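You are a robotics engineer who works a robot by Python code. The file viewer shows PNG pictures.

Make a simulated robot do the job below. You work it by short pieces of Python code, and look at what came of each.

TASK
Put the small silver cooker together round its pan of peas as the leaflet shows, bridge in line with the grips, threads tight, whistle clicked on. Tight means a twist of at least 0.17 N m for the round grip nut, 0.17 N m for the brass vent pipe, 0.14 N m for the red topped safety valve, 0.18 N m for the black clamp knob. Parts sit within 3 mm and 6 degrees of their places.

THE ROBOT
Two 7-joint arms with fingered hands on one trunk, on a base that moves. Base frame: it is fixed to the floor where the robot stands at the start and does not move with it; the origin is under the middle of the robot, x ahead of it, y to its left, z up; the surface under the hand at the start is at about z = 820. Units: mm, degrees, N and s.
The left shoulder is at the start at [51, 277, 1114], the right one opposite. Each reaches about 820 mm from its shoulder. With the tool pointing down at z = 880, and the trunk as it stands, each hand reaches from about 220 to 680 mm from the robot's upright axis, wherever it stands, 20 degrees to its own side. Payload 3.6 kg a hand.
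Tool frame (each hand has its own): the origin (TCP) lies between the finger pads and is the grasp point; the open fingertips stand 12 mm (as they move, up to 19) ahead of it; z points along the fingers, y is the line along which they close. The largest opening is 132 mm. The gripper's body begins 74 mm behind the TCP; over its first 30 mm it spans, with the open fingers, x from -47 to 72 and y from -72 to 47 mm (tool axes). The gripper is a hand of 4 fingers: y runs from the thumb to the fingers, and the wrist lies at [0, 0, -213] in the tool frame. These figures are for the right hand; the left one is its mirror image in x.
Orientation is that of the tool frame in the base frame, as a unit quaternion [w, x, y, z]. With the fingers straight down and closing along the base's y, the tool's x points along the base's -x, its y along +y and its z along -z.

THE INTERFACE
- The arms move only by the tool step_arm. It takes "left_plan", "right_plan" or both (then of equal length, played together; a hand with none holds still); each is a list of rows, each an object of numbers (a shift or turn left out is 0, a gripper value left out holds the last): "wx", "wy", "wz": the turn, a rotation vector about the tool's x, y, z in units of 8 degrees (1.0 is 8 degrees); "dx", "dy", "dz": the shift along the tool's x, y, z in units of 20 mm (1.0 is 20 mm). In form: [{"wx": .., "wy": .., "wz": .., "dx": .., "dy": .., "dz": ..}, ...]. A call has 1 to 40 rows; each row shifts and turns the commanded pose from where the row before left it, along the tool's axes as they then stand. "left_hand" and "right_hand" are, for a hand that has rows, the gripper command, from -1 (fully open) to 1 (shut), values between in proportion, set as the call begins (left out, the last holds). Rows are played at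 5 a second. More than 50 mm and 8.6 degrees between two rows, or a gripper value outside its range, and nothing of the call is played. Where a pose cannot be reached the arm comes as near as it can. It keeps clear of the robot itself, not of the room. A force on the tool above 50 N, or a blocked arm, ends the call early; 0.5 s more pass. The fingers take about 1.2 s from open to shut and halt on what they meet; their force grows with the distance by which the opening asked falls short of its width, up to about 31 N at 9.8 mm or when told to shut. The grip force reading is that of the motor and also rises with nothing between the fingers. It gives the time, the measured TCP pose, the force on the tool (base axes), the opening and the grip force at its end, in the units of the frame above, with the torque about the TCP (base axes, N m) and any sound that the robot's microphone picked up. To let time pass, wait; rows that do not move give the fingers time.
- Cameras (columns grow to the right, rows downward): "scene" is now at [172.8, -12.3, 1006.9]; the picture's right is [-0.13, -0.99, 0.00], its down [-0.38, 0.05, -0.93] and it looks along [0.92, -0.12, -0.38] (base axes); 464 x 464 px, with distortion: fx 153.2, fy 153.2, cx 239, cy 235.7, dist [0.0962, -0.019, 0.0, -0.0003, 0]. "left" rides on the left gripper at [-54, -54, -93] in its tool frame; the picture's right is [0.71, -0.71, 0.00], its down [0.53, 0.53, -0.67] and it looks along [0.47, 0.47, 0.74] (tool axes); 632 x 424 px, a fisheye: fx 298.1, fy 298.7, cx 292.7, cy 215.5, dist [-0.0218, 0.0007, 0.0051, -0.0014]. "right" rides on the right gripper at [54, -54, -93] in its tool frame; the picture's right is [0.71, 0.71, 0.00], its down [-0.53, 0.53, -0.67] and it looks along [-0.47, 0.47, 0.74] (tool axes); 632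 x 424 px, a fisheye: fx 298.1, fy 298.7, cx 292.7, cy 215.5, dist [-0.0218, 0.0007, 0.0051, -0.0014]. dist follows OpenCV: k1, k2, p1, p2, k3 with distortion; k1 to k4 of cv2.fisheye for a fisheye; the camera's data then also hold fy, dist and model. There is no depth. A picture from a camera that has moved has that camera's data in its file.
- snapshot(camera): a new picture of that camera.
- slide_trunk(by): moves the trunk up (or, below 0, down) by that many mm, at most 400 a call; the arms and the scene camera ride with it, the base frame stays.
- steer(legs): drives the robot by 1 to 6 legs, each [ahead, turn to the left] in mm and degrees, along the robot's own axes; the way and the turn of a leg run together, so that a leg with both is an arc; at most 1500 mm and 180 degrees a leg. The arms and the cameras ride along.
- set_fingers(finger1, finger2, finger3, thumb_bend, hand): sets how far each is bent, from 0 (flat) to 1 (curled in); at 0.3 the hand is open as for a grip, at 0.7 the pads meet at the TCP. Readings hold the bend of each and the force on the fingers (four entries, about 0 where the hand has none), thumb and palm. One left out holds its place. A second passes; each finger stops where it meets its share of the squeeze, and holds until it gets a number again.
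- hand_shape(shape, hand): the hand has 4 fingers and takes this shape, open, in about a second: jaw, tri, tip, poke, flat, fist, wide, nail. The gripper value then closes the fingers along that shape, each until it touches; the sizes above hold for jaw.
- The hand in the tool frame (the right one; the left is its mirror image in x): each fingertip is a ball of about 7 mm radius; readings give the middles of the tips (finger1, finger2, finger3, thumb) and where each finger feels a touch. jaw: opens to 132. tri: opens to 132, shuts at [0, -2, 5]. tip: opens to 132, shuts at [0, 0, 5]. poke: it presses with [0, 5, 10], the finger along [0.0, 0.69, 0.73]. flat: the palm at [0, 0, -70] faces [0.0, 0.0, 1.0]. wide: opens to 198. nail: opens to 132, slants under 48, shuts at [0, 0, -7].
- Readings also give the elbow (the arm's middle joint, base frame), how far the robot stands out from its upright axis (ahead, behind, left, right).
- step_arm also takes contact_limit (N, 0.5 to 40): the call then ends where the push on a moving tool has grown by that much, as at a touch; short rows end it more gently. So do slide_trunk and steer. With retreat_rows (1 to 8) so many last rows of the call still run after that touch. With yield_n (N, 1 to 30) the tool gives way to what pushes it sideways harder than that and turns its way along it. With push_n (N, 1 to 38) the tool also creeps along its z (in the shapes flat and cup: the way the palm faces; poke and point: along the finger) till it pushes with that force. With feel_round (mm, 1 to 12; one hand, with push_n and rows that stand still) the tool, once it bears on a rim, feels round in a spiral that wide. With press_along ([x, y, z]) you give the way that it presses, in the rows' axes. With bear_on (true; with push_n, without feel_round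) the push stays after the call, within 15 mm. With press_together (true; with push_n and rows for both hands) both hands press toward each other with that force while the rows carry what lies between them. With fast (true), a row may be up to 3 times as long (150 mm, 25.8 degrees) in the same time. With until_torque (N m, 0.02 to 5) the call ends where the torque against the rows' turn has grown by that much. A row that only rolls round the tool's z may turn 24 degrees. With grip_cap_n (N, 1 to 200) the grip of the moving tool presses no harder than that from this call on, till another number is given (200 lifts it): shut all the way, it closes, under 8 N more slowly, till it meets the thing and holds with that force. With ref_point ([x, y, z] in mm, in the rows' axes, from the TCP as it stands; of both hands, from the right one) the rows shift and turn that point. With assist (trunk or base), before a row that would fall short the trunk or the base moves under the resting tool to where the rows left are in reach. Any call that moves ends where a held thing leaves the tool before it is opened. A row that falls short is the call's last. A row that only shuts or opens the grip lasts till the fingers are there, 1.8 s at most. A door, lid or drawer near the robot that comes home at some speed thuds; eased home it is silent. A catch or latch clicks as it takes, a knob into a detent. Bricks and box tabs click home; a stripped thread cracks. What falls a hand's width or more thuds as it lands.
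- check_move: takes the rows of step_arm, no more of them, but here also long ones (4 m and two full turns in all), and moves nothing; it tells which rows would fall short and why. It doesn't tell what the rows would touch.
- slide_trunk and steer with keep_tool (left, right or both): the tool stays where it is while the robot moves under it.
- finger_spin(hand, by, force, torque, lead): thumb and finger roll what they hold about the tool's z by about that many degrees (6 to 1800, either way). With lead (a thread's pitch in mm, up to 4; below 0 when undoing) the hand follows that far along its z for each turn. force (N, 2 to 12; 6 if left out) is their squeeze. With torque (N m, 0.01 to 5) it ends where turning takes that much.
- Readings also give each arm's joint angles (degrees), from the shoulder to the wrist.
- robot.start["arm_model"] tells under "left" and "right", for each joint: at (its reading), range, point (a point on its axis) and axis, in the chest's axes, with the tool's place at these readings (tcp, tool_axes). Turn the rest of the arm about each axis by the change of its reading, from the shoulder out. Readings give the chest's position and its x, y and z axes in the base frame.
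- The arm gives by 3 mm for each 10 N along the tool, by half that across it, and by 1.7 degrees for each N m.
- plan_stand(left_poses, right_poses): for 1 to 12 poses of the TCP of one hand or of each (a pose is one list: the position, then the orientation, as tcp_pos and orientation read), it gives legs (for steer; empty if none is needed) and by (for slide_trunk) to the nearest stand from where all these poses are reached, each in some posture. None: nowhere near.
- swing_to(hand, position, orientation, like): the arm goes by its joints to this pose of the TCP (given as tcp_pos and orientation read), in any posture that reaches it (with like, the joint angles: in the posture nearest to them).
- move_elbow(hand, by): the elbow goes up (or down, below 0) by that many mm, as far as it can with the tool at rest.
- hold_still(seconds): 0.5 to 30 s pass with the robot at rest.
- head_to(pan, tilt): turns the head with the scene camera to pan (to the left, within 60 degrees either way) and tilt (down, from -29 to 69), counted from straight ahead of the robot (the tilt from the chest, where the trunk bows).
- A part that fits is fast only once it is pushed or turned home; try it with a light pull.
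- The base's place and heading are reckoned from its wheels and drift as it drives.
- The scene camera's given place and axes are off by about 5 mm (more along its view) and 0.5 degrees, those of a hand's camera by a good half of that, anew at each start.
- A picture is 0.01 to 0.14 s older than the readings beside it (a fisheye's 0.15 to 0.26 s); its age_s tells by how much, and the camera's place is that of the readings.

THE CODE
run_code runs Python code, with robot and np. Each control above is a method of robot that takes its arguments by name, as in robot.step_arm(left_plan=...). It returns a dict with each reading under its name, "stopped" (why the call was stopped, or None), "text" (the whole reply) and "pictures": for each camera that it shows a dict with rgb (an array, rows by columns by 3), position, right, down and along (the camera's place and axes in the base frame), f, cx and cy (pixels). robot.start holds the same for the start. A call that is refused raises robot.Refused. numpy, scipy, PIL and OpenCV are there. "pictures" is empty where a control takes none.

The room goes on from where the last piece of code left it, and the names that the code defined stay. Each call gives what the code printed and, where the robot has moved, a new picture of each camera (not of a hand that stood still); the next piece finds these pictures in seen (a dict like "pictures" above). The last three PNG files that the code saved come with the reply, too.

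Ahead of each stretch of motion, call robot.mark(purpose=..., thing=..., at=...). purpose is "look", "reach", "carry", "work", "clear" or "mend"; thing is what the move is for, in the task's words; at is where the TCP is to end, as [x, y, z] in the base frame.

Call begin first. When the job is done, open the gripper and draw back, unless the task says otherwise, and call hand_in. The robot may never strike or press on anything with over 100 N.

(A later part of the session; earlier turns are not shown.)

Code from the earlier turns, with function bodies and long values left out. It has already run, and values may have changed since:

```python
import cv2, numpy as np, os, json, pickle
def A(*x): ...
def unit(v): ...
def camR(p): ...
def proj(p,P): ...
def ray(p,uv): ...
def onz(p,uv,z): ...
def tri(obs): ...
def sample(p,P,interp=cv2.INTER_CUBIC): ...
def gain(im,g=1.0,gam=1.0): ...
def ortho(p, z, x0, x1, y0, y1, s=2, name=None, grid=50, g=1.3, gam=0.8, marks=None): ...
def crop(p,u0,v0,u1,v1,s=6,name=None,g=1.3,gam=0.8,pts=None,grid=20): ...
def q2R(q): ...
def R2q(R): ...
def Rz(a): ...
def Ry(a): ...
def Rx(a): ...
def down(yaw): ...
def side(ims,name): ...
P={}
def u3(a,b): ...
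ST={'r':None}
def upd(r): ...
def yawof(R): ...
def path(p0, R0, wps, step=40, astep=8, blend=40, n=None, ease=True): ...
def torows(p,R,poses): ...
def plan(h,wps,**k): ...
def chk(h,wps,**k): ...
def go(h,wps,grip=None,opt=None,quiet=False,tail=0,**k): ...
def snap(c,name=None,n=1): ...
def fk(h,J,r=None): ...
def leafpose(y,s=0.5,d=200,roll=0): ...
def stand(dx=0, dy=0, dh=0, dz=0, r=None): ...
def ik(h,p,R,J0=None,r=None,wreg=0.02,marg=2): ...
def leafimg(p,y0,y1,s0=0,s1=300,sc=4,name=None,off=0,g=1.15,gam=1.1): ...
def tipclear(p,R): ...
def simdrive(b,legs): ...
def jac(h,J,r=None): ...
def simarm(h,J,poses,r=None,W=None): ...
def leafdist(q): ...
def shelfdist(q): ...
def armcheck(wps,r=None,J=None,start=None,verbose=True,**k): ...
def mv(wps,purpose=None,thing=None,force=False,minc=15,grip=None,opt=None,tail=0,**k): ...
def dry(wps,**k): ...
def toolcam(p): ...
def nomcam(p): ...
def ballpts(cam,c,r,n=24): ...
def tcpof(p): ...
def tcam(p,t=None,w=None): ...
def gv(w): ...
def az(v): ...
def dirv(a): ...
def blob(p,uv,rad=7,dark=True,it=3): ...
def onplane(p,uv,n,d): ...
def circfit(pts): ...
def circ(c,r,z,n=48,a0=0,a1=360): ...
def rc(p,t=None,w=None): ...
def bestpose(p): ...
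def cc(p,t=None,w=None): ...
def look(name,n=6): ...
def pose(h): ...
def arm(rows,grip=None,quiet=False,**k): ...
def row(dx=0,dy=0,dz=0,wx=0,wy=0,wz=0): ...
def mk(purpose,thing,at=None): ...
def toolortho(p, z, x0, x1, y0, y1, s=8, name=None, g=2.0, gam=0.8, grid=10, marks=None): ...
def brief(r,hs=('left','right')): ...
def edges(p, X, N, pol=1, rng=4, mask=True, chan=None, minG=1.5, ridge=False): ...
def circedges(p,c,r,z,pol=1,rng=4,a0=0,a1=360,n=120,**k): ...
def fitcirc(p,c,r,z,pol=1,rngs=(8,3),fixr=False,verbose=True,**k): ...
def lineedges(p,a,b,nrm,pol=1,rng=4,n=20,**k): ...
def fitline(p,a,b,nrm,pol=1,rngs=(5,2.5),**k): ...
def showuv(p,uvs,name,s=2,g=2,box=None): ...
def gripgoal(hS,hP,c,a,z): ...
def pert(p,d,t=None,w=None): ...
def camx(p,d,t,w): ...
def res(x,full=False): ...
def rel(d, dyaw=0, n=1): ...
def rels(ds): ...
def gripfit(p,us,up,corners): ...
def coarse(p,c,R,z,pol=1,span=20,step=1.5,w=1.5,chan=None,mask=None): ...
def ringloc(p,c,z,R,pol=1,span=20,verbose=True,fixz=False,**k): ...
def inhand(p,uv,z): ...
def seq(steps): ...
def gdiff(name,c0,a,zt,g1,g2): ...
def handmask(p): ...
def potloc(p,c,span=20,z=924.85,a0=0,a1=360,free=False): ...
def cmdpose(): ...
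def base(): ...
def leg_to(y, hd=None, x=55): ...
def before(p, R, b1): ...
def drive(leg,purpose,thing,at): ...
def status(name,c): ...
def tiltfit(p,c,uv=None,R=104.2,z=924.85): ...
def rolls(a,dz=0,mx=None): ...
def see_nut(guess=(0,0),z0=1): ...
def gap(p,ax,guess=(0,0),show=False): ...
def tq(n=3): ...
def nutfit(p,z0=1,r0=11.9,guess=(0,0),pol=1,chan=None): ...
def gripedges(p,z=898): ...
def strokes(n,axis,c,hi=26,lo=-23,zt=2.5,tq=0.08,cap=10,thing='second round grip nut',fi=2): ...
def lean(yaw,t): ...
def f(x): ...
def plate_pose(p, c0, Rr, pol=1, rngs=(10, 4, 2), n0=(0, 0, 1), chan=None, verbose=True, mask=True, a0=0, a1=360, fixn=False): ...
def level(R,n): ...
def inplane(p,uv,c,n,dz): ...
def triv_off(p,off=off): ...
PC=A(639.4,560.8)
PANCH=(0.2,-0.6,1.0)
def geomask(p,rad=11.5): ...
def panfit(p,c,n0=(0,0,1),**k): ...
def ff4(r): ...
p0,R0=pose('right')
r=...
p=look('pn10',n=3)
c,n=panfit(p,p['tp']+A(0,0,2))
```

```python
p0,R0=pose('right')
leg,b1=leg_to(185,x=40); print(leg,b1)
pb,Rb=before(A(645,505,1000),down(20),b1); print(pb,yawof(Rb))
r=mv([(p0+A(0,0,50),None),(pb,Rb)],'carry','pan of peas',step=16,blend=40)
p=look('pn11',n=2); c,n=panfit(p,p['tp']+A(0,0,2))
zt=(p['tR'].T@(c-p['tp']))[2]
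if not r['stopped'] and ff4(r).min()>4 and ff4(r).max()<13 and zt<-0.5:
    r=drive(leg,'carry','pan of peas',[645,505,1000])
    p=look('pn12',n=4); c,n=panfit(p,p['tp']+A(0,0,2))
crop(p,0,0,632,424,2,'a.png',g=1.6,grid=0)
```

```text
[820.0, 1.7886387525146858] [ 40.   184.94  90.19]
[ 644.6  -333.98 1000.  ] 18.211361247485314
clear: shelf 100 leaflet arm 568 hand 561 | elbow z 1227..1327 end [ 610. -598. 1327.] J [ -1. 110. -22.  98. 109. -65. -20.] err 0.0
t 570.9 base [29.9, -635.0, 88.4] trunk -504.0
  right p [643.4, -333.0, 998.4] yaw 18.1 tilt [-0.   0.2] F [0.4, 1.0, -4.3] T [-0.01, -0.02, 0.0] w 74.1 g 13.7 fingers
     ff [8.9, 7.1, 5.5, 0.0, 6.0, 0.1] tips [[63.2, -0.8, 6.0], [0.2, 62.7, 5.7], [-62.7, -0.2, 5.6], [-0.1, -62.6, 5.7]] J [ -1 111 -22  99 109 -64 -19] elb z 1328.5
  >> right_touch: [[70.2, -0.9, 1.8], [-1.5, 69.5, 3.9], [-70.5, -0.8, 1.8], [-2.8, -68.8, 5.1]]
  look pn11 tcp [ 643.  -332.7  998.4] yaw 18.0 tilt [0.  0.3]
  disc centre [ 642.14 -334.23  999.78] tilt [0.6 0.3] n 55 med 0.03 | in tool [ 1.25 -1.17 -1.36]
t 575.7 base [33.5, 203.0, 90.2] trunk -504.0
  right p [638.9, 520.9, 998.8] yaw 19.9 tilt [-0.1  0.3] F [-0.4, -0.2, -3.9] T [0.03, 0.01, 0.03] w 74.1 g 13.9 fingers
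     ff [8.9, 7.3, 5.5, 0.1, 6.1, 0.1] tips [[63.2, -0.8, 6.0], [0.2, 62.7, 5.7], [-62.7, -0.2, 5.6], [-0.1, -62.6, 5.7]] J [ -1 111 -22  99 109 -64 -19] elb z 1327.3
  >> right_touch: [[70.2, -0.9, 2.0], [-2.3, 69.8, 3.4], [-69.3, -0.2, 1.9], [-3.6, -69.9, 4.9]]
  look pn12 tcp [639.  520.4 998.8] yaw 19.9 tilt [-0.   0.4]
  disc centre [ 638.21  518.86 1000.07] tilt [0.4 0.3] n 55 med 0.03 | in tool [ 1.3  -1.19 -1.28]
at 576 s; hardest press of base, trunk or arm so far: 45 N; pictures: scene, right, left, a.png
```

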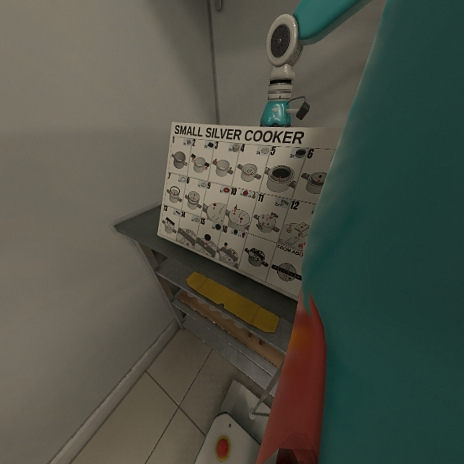

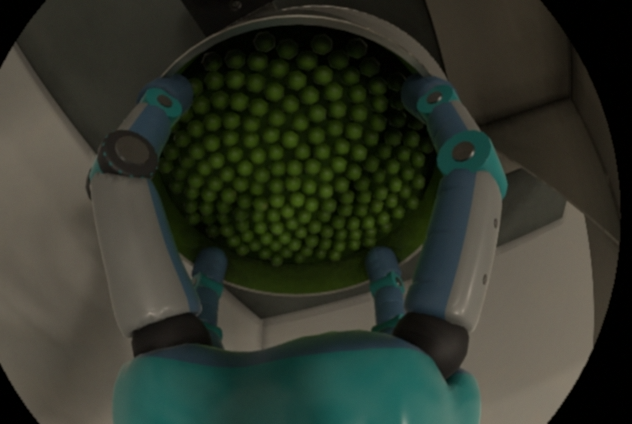

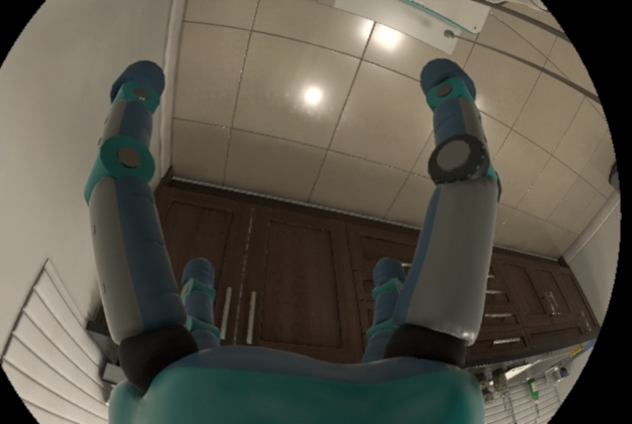

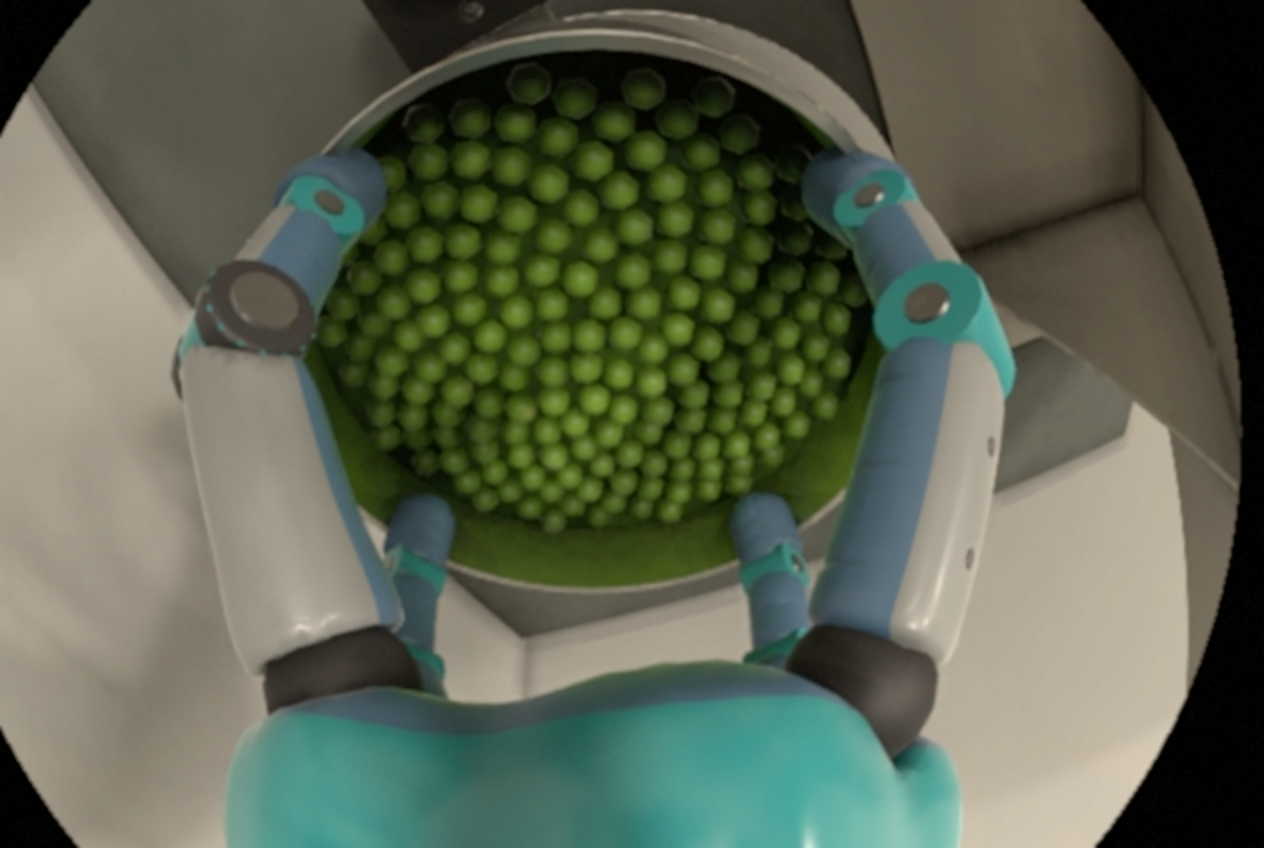

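```python
p7=cc(P['pot7']); p=cc(P['pn12'])
a=onz(p7,A(289.3,16),901); b=onz(p,A(236,5.5),901); print(a,b)
PC1=PC+(b-a)[:2]; print(PC1)
cf,r_,uv=fitcirc(p,PC1,104.2,924.85,1,rngs=(5,2),fixr=True,a0=195,a1=255,mask=geomask(p),n=60)
showuv(p,[uv],'a.png',g=2,s=3,box=(150,0,500,150))
```

```text
[641.37 443.9  901.  ] [639.15 437.15 901.  ]
[637.18 554.05]
  circle [637.82 553.08] r 104.20 z 924.85 n 53 inl 53 med 0.07
at 576 s; hardest press of base, trunk or arm so far: 45 N; pictures: a.png
```

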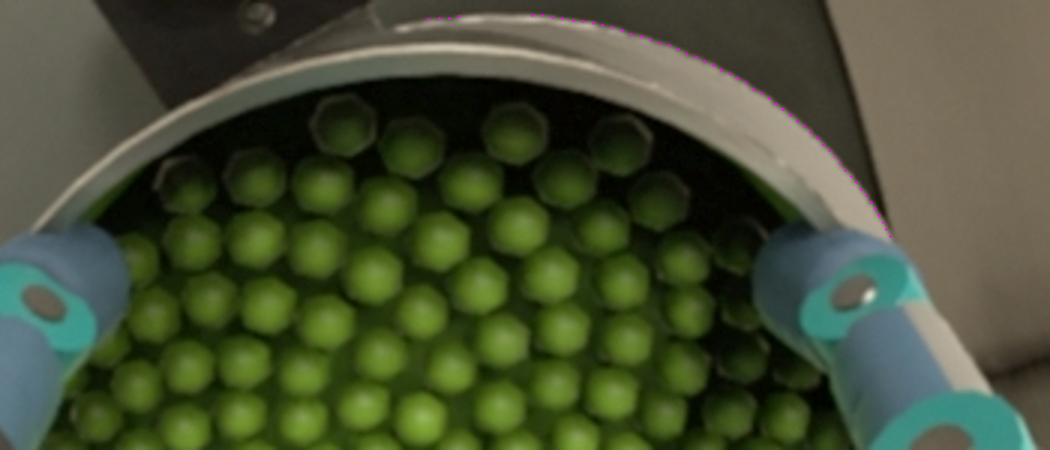

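```python
PC=A(637.6,553.4)
p0,R0=pose('right'); offp=A(1.3,-1.2,-1.3)
t=A(PC[0],PC[1],901)-R0@offp
r=mv([(A(t[0],t[1],992),None),(t,None)],'carry','pan of peas',step=12,blend=8,opt=dict(contact_limit=3))
p=look('pn13',n=6); c,n=panfit(p,p['tp']+A(0,0,2)); uvp=ST['uv']
cn,rn,uvn=fitcirc(p,PC,89.2,929.5,0,rngs=(4,2),mask=geomask(p),minG=.8)
pc=potloc(p,PC,span=0,mask=geomask(p))
showuv(p,[uvp,uvn,ST['uv']],'a.png',g=2)
```

```text
clear: shelf 115 leaflet arm 63 hand 71 | elbow z 1199..1312 end [ 627.  278. 1200.] J [ 10.  86. -27.  89.  86. -72. -16.] err 0.0
t 581.8 base [33.5, 202.6, 90.2] trunk -504.0
  right p [640.5, 554.4, 900.2] yaw 19.9 tilt [0.1 0.4] F [0.1, -0.5, -5.0] T [0.01, 0.0, -0.03] w 74.1 g 14.0 fingers
     ff [8.9, 7.2, 5.5, 0.1, 6.0, 0.1] tips [[63.2, -0.8, 6.0], [0.2, 62.7, 5.7], [-62.7, -0.2, 5.6], [-0.1, -62.6, 5.7]] J [ 10  87 -27  88  87 -72 -17] elb z 1204.3
  >> right_touch: [[70.3, -1.0, 2.1], [-2.3, 69.4, 4.0], [-70.4, -2.1, 3.3], [-2.8, -69.5, 5.0]]
  look pn13 tcp [640.4 554.  899.9] yaw 19.9 tilt [0.  0.4]
  disc centre [639.59 552.38 902.01] tilt [-0.7 -0.4] n 31 med 0.02 | in tool [ 1.33 -1.18 -2.09]
  circle [638.21 553.58] r 89.55 z 929.5 n 43 inl 43 med 0.03
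Traceback (most recent call last):
  File "code155", line 7, in <module>
    pc=potloc(p,PC,span=0,mask=geomask(p))
TypeError: potloc() got an unexpected keyword argument 'mask'
at 582 s; hardest press of base, trunk or arm so far: 45 N; pictures: scene, right
```

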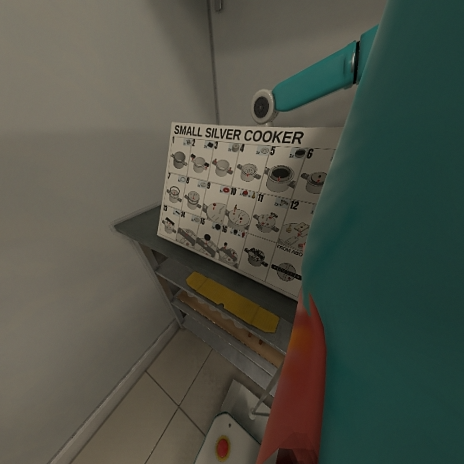

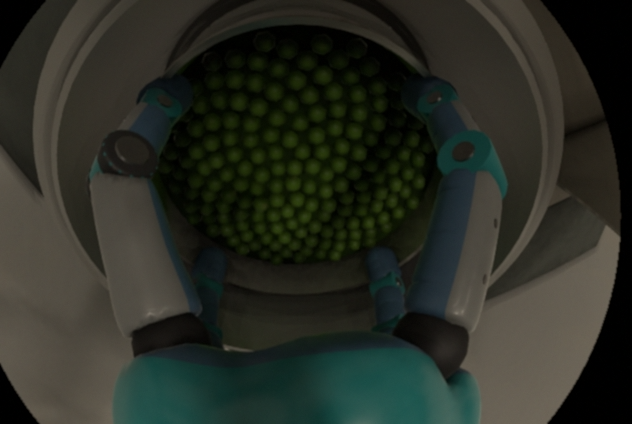

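```python
def potfit(p,c,mask=True,a0=0,a1=360,rngs=(6,3,2),pol=0):
    cf,r_,uv=fitcirc(p,c,104.2,924.85,pol,rngs=rngs,verbose=False,mask=mask,a0=a0,a1=a1,minG=1.0,n=180)
    z2=p['position'][2]-(p['position'][2]-924.85)*104.2/r_; X=onz(p,uv,z2); f,e=circfit(X); ST['uv']=uv
    print('  pot centre',f[:2].round(2),'z %.1f'%z2,'(at 924.85:',cf.round(2),'r %.1f)'%r_,'n',len(uv),'rms %.2f'%e); return A(f[0],f[1],z2)
p=cc(P['pn13'])
pc=potfit(p,PC,mask=geomask(p),pol=1)
cp=p['tp']+p['tR']@offp; print('pan',cp,'pan-pot',cp-pc)
showuv(p,[uvp,uvn,ST['uv']],'a.png',g=2.2)
```

```text
pot centre [638.14 553.51] z 925.7 (at 924.85: [638.48 554.34] r 105.4) n 56 rms 0.10
pan [639.62 552.37 901.22] pan-pot [  1.49  -1.14 -24.43]
at 582 s; hardest press of base, trunk or arm so far: 45 N; pictures: a.png
```

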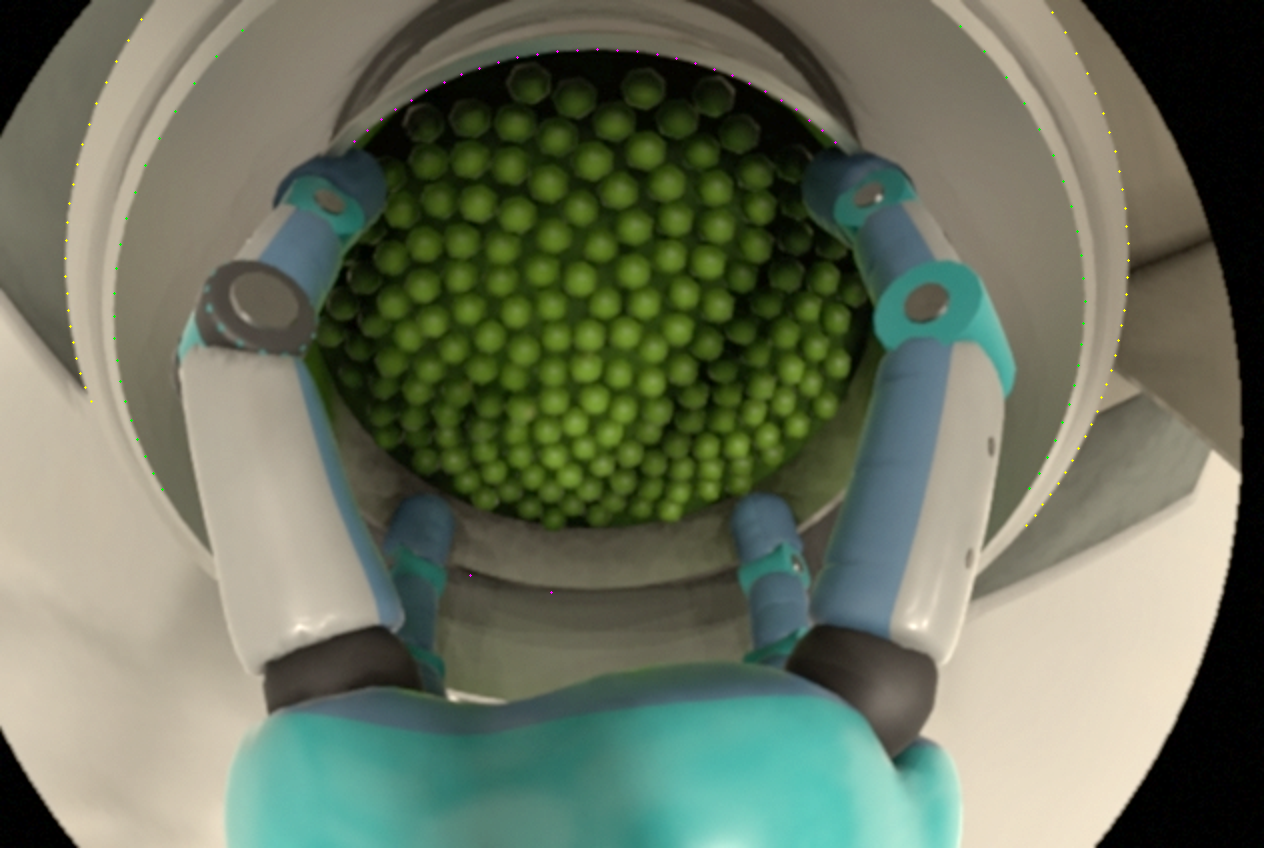

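```python
mk('carry','pan of peas',pose('right')[0]+A(-1.5,.4,-13))
r=arm(seq([(-1.4,0.3,-4),(0,0,-4)]),contact_limit=3)
p=look('pn14',n=4); pc=potfit(p,PC,mask=geomask(p),pol=1); offm=A(.8,-.6,-1.3); d=(p['tp']+p['tR']@offm-pc)[:2]; print('pan-pot',d)
cx=-0.7*d if np.hypot(*d)>0.8 else A(0,0)
r=arm(seq([(cx[0],cx[1],-1)]+[(0,0,-1.2)]*10),contact_limit=4.3)
r=upd(robot.hold_still(seconds=0.5)); print(r['right_mean force'])
p=look('pn15',n=4); pc=potfit(p,PC,mask=geomask(p),pol=1); d=(p['tp']+p['tR']@offm-pc); print('pan-pot',d)
showuv(p,[ST['uv']],'a.png',g=2.2)
```

```text
t 582.6 base [33.5, 202.6, 90.2] trunk -504.0
  right p [636.2, 554.5, 892.0] yaw 19.8 tilt [-0.1  0.5] F [0.6, -0.6, -5.0] T [0.04, -0.01, -0.02] w 74.1 g 13.9 fingers
     ff [8.9, 7.3, 5.5, 0.0, 5.9, 0.1] tips [[63.2, -0.8, 6.0], [0.2, 62.7, 5.7], [-62.7, -0.2, 5.6], [-0.1, -62.6, 5.7]] J [ 11  86 -28  88  86 -72 -16] elb z 1198.3
  >> right_touch: [[69.5, -0.8, 1.7], [-1.9, 70.6, 4.1], [-70.4, -1.5, 3.4], [-3.4, -69.6, 4.5]]
  look pn14 tcp [636.5 554.6 891.7] yaw 19.9 tilt [-0.   0.4]
  pot centre [636.2  552.19] z 922.9 (at 924.85: [635.27 550.03] r 100.9) n 54 rms 0.13
pan-pot [-0.26  1.52]
t 584.8 base [33.5, 202.6, 90.2] trunk -504.0
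  right p [638.7, 553.6, 886.3] yaw 19.9 tilt [0.3 0.3] F [0.7, 0.0, -0.3] T [-0.01, -0.1, 0.0] w 74.1 g 14.4 fingers
     ff [9.2, 7.5, 6.0, 0.1, 6.3, 0.0] tips [[63.2, -0.8, 6.0], [0.2, 62.7, 5.7], [-62.7, -0.2, 5.6], [-0.1, -62.6, 5.7]] J [ 11  85 -28  88  85 -71 -16] elb z 1194.8
  >> right_touch: [[69.8, -1.2, 1.4], [-2.0, 69.9, 4.4], [-71.0, -0.8, 2.0], [-3.3, -69.3, 4.9]]
  >> stopped in row 8 (right hand): the force on the tool changed by as much as was asked; the commanded pose now lies on the row's line, as far along as the tool got
[0.12, 0.32, -1.09]
  look pn15 tcp [638.  553.9 886.6] yaw 19.9 tilt [0.3 0.3]
  pot centre [638.11 552.84] z 924.8 (at 924.85: [638.06 552.74] r 104.1) n 47 rms 0.12
pan-pot [ -0.67   0.26 -36.89]
at 585 s; hardest press of base, trunk or arm so far: 45 N; pictures: scene, right, a.png
```

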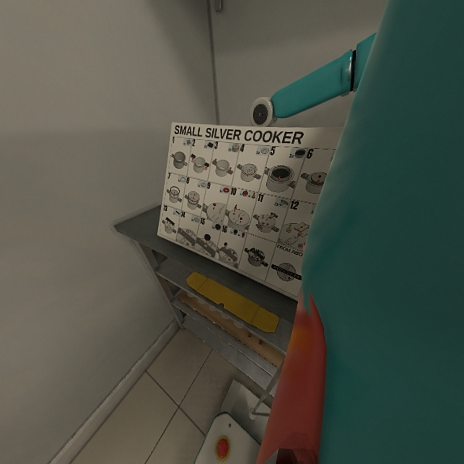

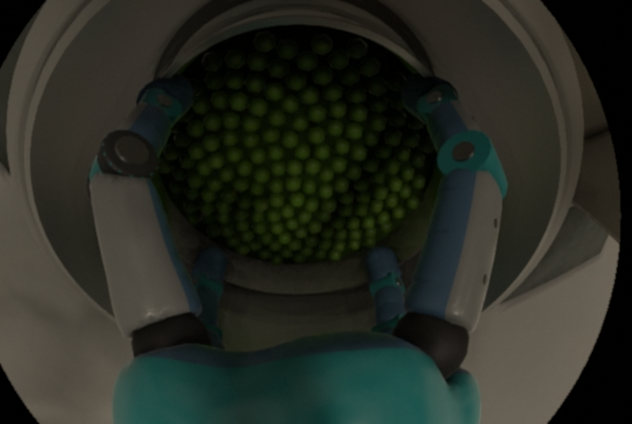

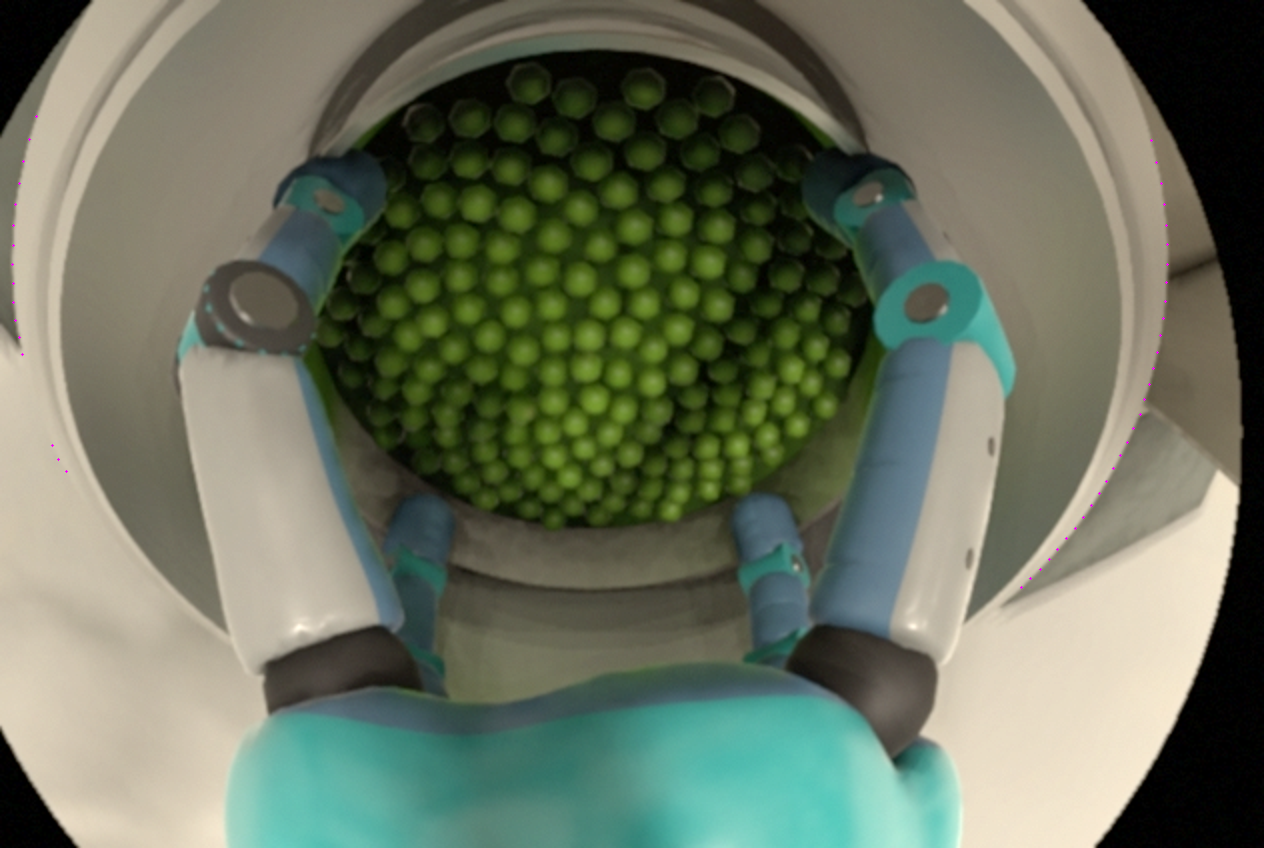

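```python
mk('clear','pan of peas')
r=arm([row(dz=.5)],grip=gv(96))
if ff4(r).max()>0.6: r=upd(robot.hold_still(seconds=0.8)); brief(r,'right')
p=look('pn16',n=4); c,n=panfit(p,p['tp']+A(0,0,2)); pc=potfit(p,PC,mask=geomask(p),pol=1); print(c-pc)
crop(p,0,0,632,424,2,'a.png',g=2.2,grid=0)
```

```text
t 586.0 base [33.5, 202.6, 90.2] trunk -504.0
  right p [637.9, 555.0, 885.8] yaw 19.9 tilt [0.2 0.4] F [-0.3, -0.1, -0.2] T [-0.01, -0.01, 0.01] w 105.8 g 0.4 jaw
     ff [0.0, 0.1, 0.1, 0.0, 0.0, 0.0] tips [[57.6, 0.0, 4.8], [0.0, 57.8, 5.3], [-56.9, 0.7, 5.2], [-0.4, -58.0, 5.6]] J [ 11  85 -28  88  85 -71 -16] elb z 1191.4
  look pn16 tcp [637.1 554.2 885. ] yaw 19.9 tilt [0.1 0.4]
  disc centre [637.08 552.39 889.22] tilt [ 2.4 -2.5] n 34 med 0.06 | in tool [ 0.57 -1.66 -4.2 ]
  pot centre [636.51 554.75] z 923.5 (at 924.85: [635.8  553.04] r 101.7) n 38 rms 0.24
[  0.57  -2.36 -34.31]
at 586 s; hardest press of base, trunk or arm so far: 45 N; pictures: scene, right, a.png
```

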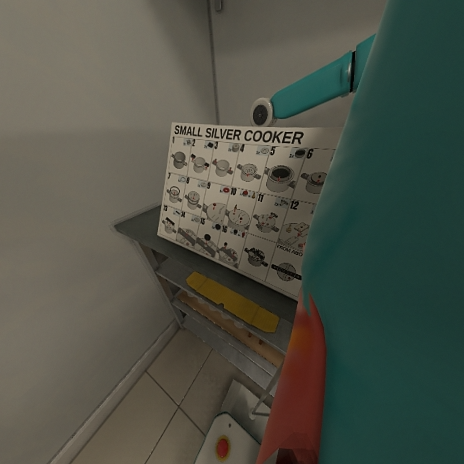

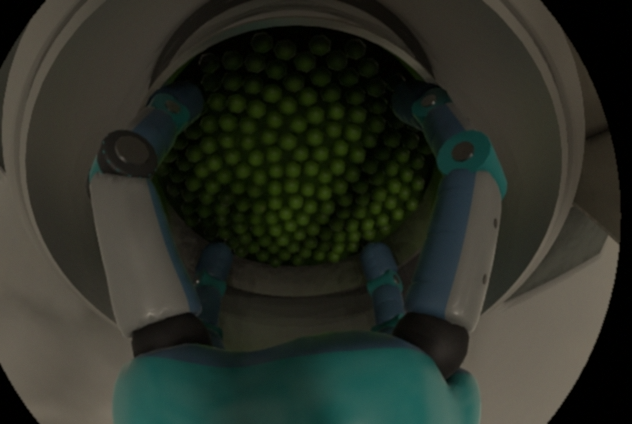

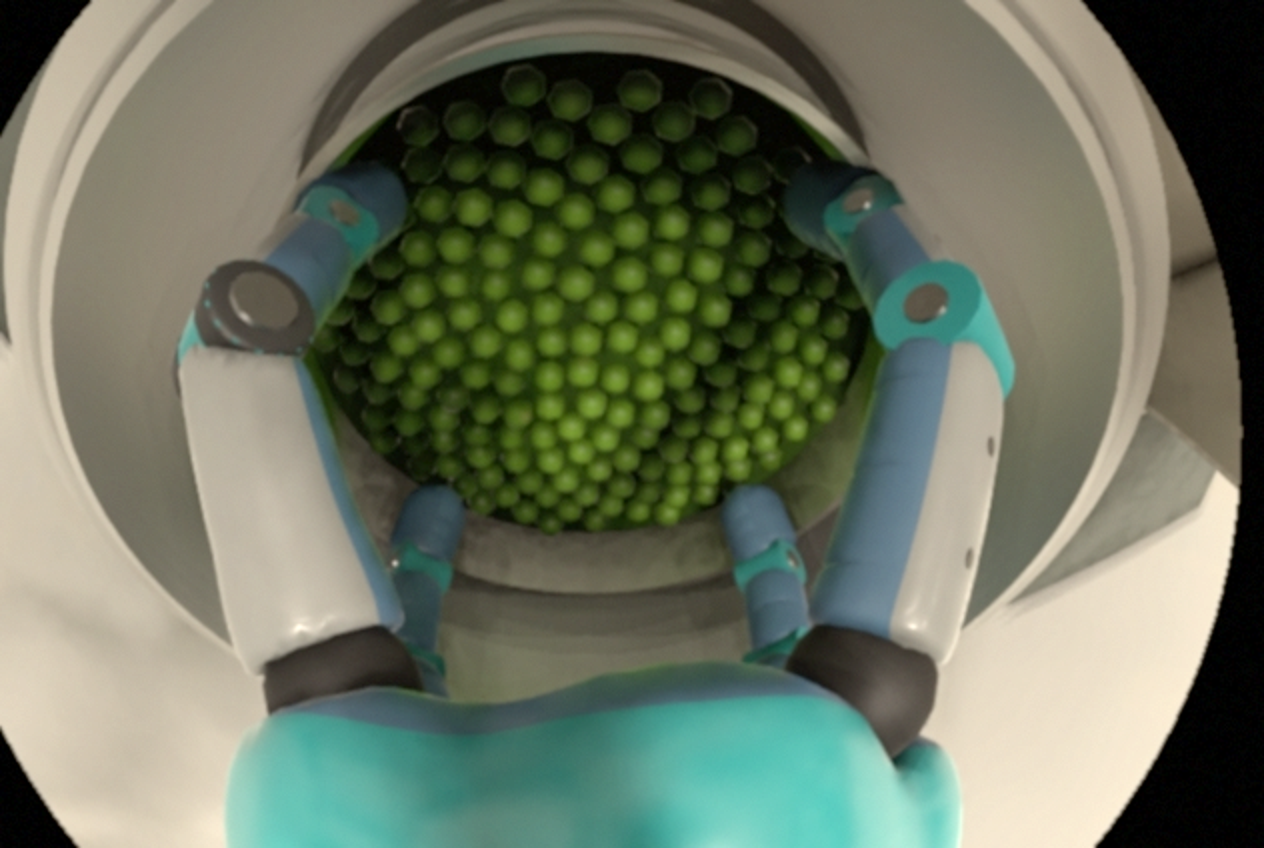

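```python
p0,R0=pose('right')
r=mv([(A(p0[0],p0[1],955),None),(A(650,505,1000),down(20))],'clear','pan of peas',step=30,blend=25,grip=gv(50))
if r['stopped'] and pose('right')[0][2]<900:
    r=mv([(A(p0[0],p0[1],955),None),(A(650,505,1000),down(20))],'clear','pan of peas',step=30,blend=25)
p=look('pot8',n=6); pc=potfit(p,PC,mask=geomask(p)); uvf=ST['uv']
c,r_,uv=fitcirc(p,pc[:2],68.3,pc[2]-36.5,-1,rngs=(5,2),chan=PANCH,mask=geomask(p),minG=.8)
print('pan-pot',c-pc[:2])
showuv(p,[uvf,uv],'a.png',g=2)
```

```text
clear: shelf 75 leaflet arm 63 hand 75 | elbow z 1199..1352 end [ 603.  256. 1353.] J [ -9. 116. -21.  98. 116. -58. -25.] err 0.0
t 588.1 base [33.5, 202.6, 90.2] trunk -504.0
  right p [650.8, 504.3, 1000.0] yaw 19.9 tilt [-0.1 -0.2] F [-0.6, 0.7, 0.5] T [0.02, 0.05, 0.04] w 49.6 g 0.1 jaw
     ff [0.1, 0.0, 0.0, 0.0, 0.1, 0.0] tips [[31.6, 0.2, 5.0], [0.0, 32.6, 5.3], [-30.4, -0.2, 4.9], [0.2, -31.1, 4.9]] J [ -8 117 -22  98 116 -58 -25] elb z 1353.5
  look pot8 tcp [650.1 503.9 998.9] yaw 19.9 tilt [-0.1 -0.2]
  pot centre [637.47 552.09] z 924.2 (at 924.85: [637.42 551.63] r 103.8) n 94 rms 0.18
  circle [636.73 551.79] r 68.22 z 887.7413169544974 n 75 inl 71 med 0.09
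pan-pot [-0.73 -0.29]
at 588 s; hardest press of base, trunk or arm so far: 45 N; pictures: scene, right, a.png
```

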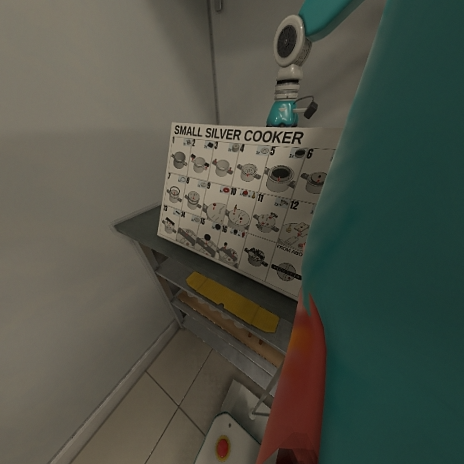

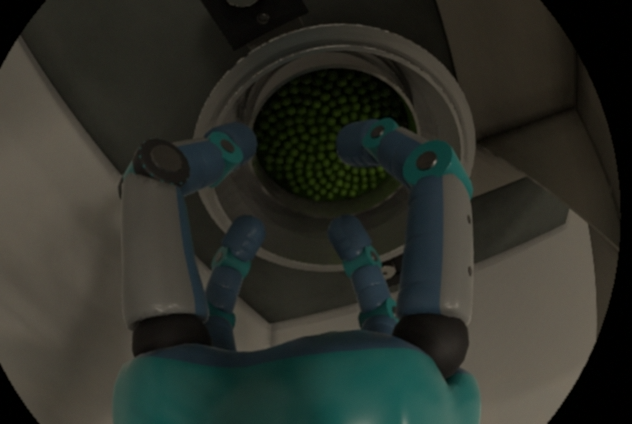

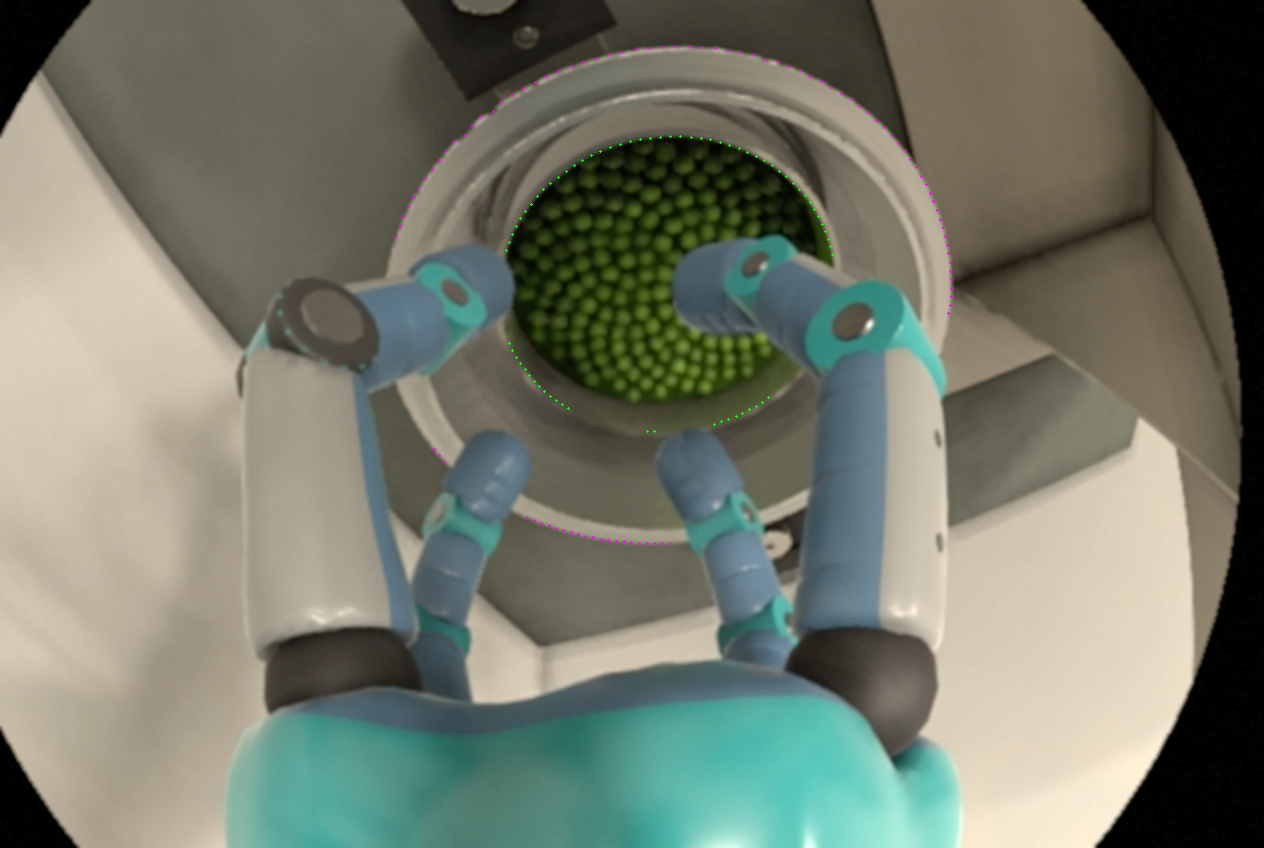

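```python
r=drive([-660.,-0.5],'reach','pan lid',[648,-112,860])
p=look('pl0')
for k in ('pn0','pn7','pn1','pn8'):
    q=cc(P[k]); 
    try: print(k,end=' '); plate_pose(q,(648,-113,838),73,pol=0,rngs=(8,3,2),mask=geomask(q),fixn=True)
    except Exception as e: print(e)
crop(p,0,0,632,424,2,'a.png',g=1.4,grid=0)
```

```text
t 591.6 base [32.4, -469.2, 89.6] trunk -504.0
  right p [648.1, -172.0, 999.4] yaw 19.6 tilt [-0.1 -0.1] F [-0.2, -0.1, 0.4] T [0.05, -0.02, -0.03] w 49.7 g 0.0 jaw
     ff [0.0, 0.1, 0.1, 0.0, 0.1, 0.1] tips [[31.6, 0.2, 5.0], [0.0, 32.6, 5.3], [-30.4, -0.2, 4.9], [0.2, -31.1, 4.9]] J [ -8 117 -22  98 116 -58 -25] elb z 1355.9
  look pl0 tcp [ 648.2 -171.5  999.4] yaw 19.5 tilt [-0.  -0.1]
pn0   disc centre [ 644.17 -120.5   848.9 ] tilt [-0.  0.] n 69 med 0.15 | in tool [-41.76 185.25 155.17]
pn7   disc centre [ 641.96 -123.23  850.53] tilt [-0.  0.] n 85 med 0.17 | in tool [-63.69 202.98 157.9 ]
pn1   disc centre [ 639.72 -137.37  852.6 ] tilt [-0.  0.] n 31 med 0.15 | in tool [-10.96 171.51  46.91]
pn8   disc centre [ 644.93 -116.72  843.21] tilt [0. 0.] n 30 med 0.06 | in tool [-56.16 200.26  56.16]
at 592 s; hardest press of base, trunk or arm so far: 45 N; pictures: scene, right, left, a.png
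```

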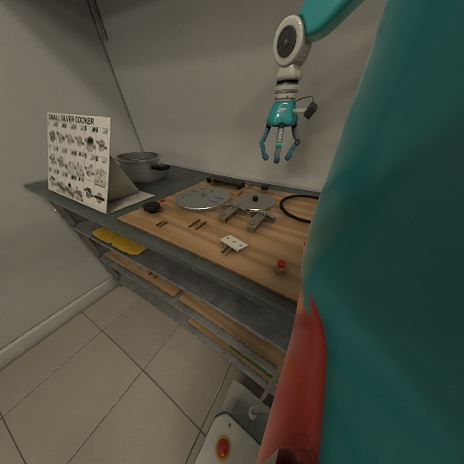

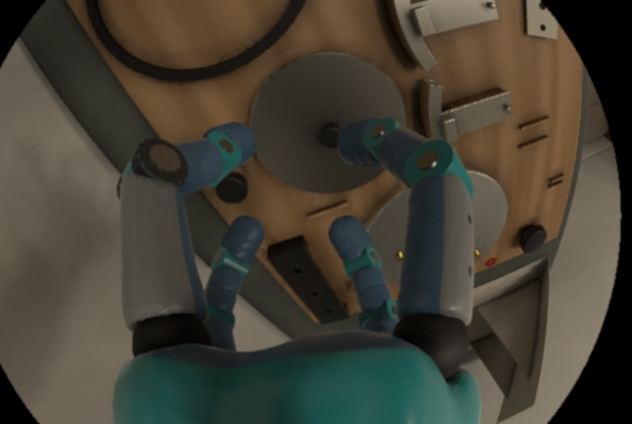

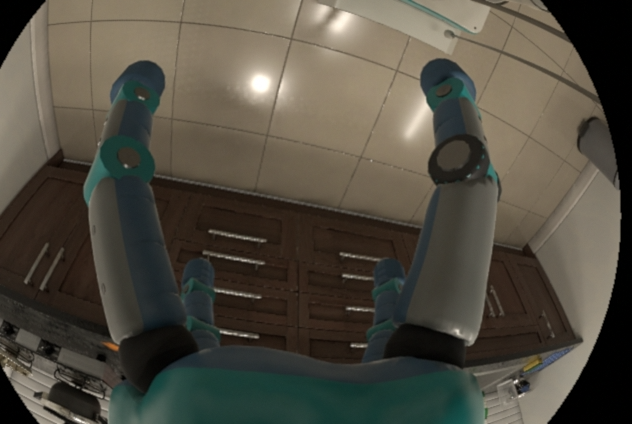

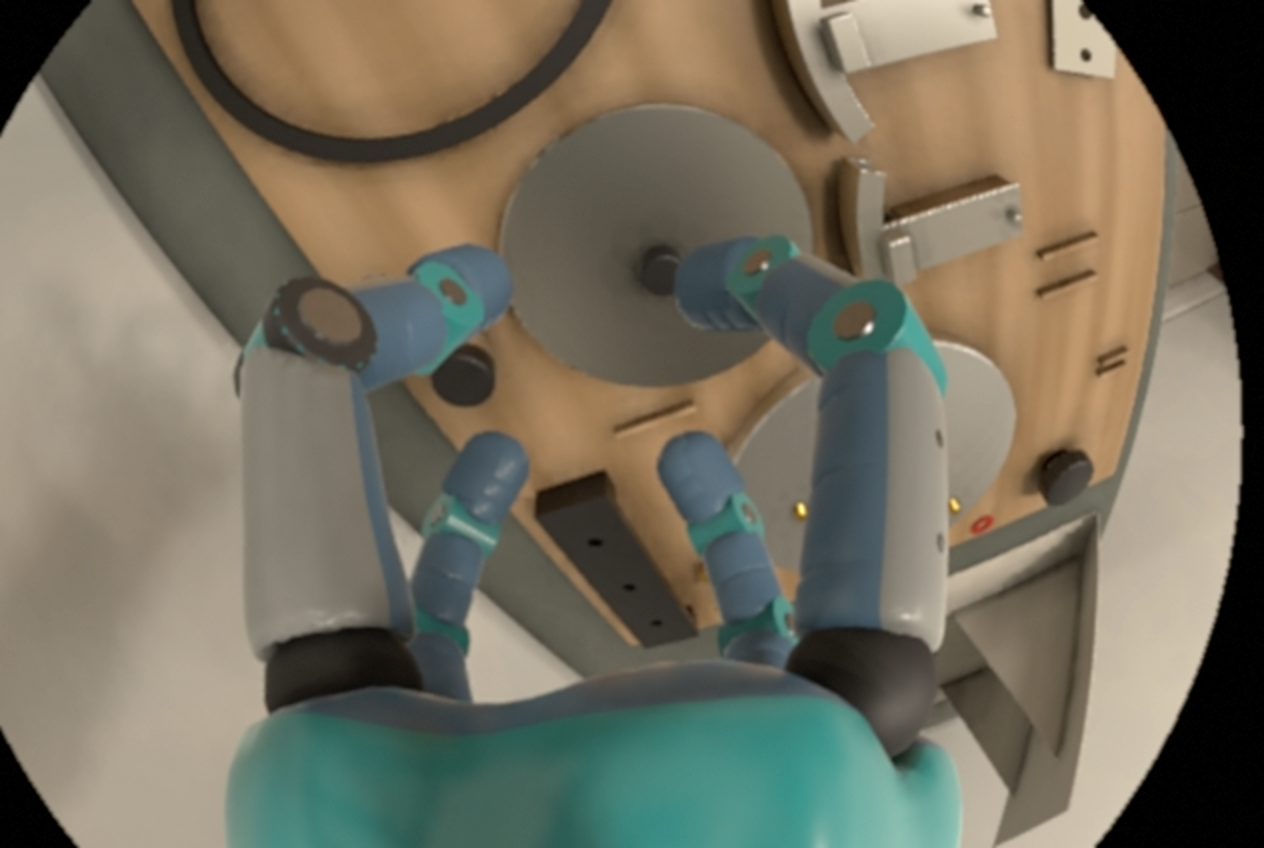

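```python
WOOD=(1.5,0,-1.5)
for z in (835,839,843):
    print(z)
    for k in ('pl0','pn0','pn7','pn8'):
        q=cc(P[k]); print(k,end=' '); c,r_,uv=fitcirc(q,(645,-113),76,z,-1,rngs=(8,3,2),chan=WOOD,mask=geomask(q))
p=cc(P['pl0']); c,r_,uv=fitcirc(p,(645,-113),76,839,-1,rngs=(8,3,2),chan=WOOD,mask=geomask(p))
q=cc(P['pn0'])
side([crop(p,305,110,355,160,12,g=2.2,grid=10,pts=[[c[0],c[1],z] for z in (839,849,859)]),crop(q,356,205,406,255,12,g=2.2,grid=10,pts=[[644.8,-113,z] for z in (839,849,859)])],'a.png')
q=cc(P['n2d']); side([crop(q,30,310,130,380,7,g=2.2,grid=10),crop(cc(P['n2e']),50,295,150,365,7,g=2.2,grid=10)],'b.png')
```

```text
835
pl0   circle [ 636.24 -117.12] r 76.81 z 835 n 88 inl 83 med 0.20
pn0   circle [ 645.03 -105.66] r 76.42 z 835 n 61 inl 41 med 0.37
pn7   circle [ 644.44 -105.6 ] r 76.61 z 835 n 72 inl 51 med 0.38
pn8   circle [632.41 -80.8 ] r 100.71 z 835 n 20 inl 13 med 0.34
839
pl0   circle [ 635.94 -119.05] r 75.62 z 839 n 88 inl 83 med 0.19
pn0   circle [ 644.82 -109.79] r 75.27 z 839 n 61 inl 42 med 0.37
pn7   circle [ 643.96 -110.07] r 75.47 z 839 n 72 inl 51 med 0.37
pn8   circle [ 664.13 -122.6 ] r 56.37 z 839 n 29 inl 21 med 0.49
843
pl0   circle [ 635.64 -120.98] r 74.44 z 843 n 88 inl 83 med 0.19
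pn0   circle [ 644.62 -113.92] r 74.10 z 843 n 61 inl 42 med 0.35
pn7   circle [ 643.48 -114.53] r 74.33 z 843 n 72 inl 51 med 0.36
pn8   circle [ 642.7 -112.8] r 75.89 z 843 n 22 inl 15 med 0.27
  circle [ 635.94 -119.05] r 75.62 z 839 n 88 inl 83 med 0.19
at 592 s; hardest press of base, trunk or arm so far: 45 N; pictures: a.png, b.png
```

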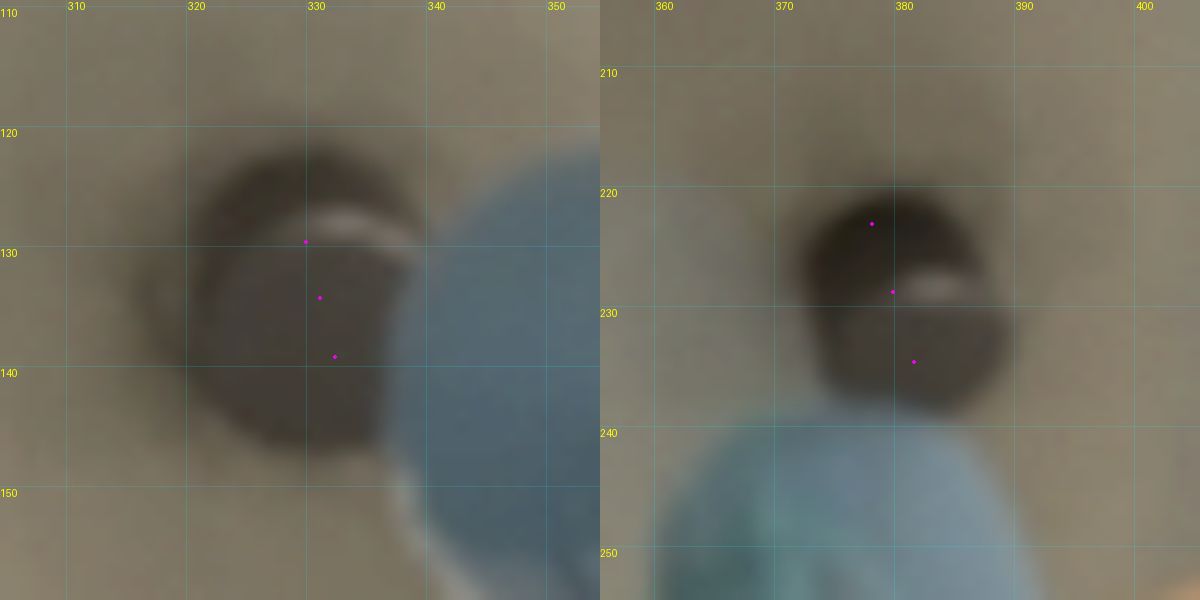

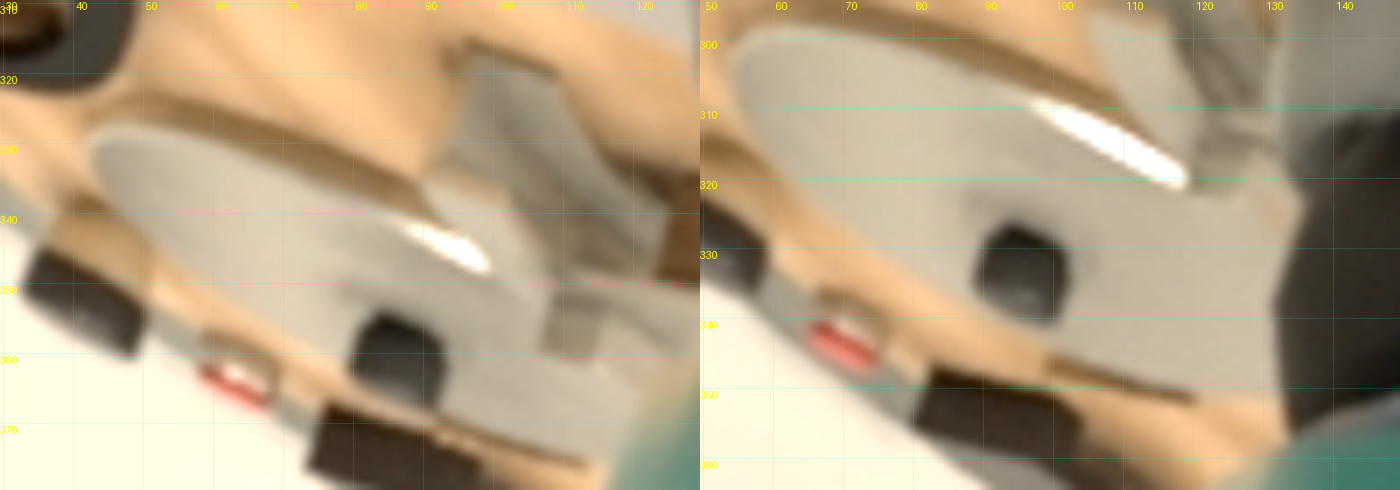

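```python
R0=down(20)
r=mv([(A(636,-121,925),R0),(A(636,-119.5,878),R0)],'reach','pan lid',grip=gv(36),step=30)
p=look('pl1')
for z in (837,840,843):
    c,r_,uv=fitcirc(p,(636,-119.5),75.3,z,-1,rngs=(8,3,2),chan=WOOD,mask=geomask(p))
c,r_,uv=fitcirc(p,(636,-119.5),75.3,840,-1,rngs=(8,3,2),chan=WOOD,mask=geomask(p))
showuv(p,[uv],'a.png',g=1.6)
crop(p,260,135,335,210,12,'b.png',g=2.2,grid=10,pts=np.r_[circ(c,9.5,840,24),circ(c,9.5,855,24)])
```

```text
clear: shelf 104 leaflet arm 366 hand 378 | elbow z 1174..1323 end [ 618. -396. 1174.] J [ 10.  81. -25.  86.  82. -74. -18.] err 0.0
t 593.3 base [32.4, -468.8, 89.6] trunk -504.0
  right p [637.9, -117.8, 877.8] yaw 19.8 tilt [ 0.  -0.1] F [-0.2, -0.1, 0.1] T [-0.02, 0.02, 0.03] w 36.0 g 0.1 jaw
     ff [0.1, 0.1, 0.1, 0.1, 0.0, 0.0] tips [[23.8, 0.1, 4.3], [0.4, 25.1, 4.9], [-25.4, -1.2, 4.9], [-0.4, -24.8, 5.4]] J [ 10  82 -26  86  83 -74 -18] elb z 1180.7
  look pl1 tcp [ 637.2 -116.9  877.2] yaw 19.8 tilt [ 0.1 -0.1]
  circle [ 636.04 -111.84] r 76.38 z 837 n 60 inl 57 med 0.15
  circle [ 635.73 -113.89] r 74.87 z 840 n 51 inl 44 med 0.10
  circle [ 635.55 -116.06] r 73.46 z 843 n 45 inl 39 med 0.30
  circle [ 635.73 -113.89] r 74.87 z 840 n 51 inl 44 med 0.10
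at 593 s; hardest press of base, trunk or arm so far: 45 N; pictures: scene, right, a.png, b.png
```

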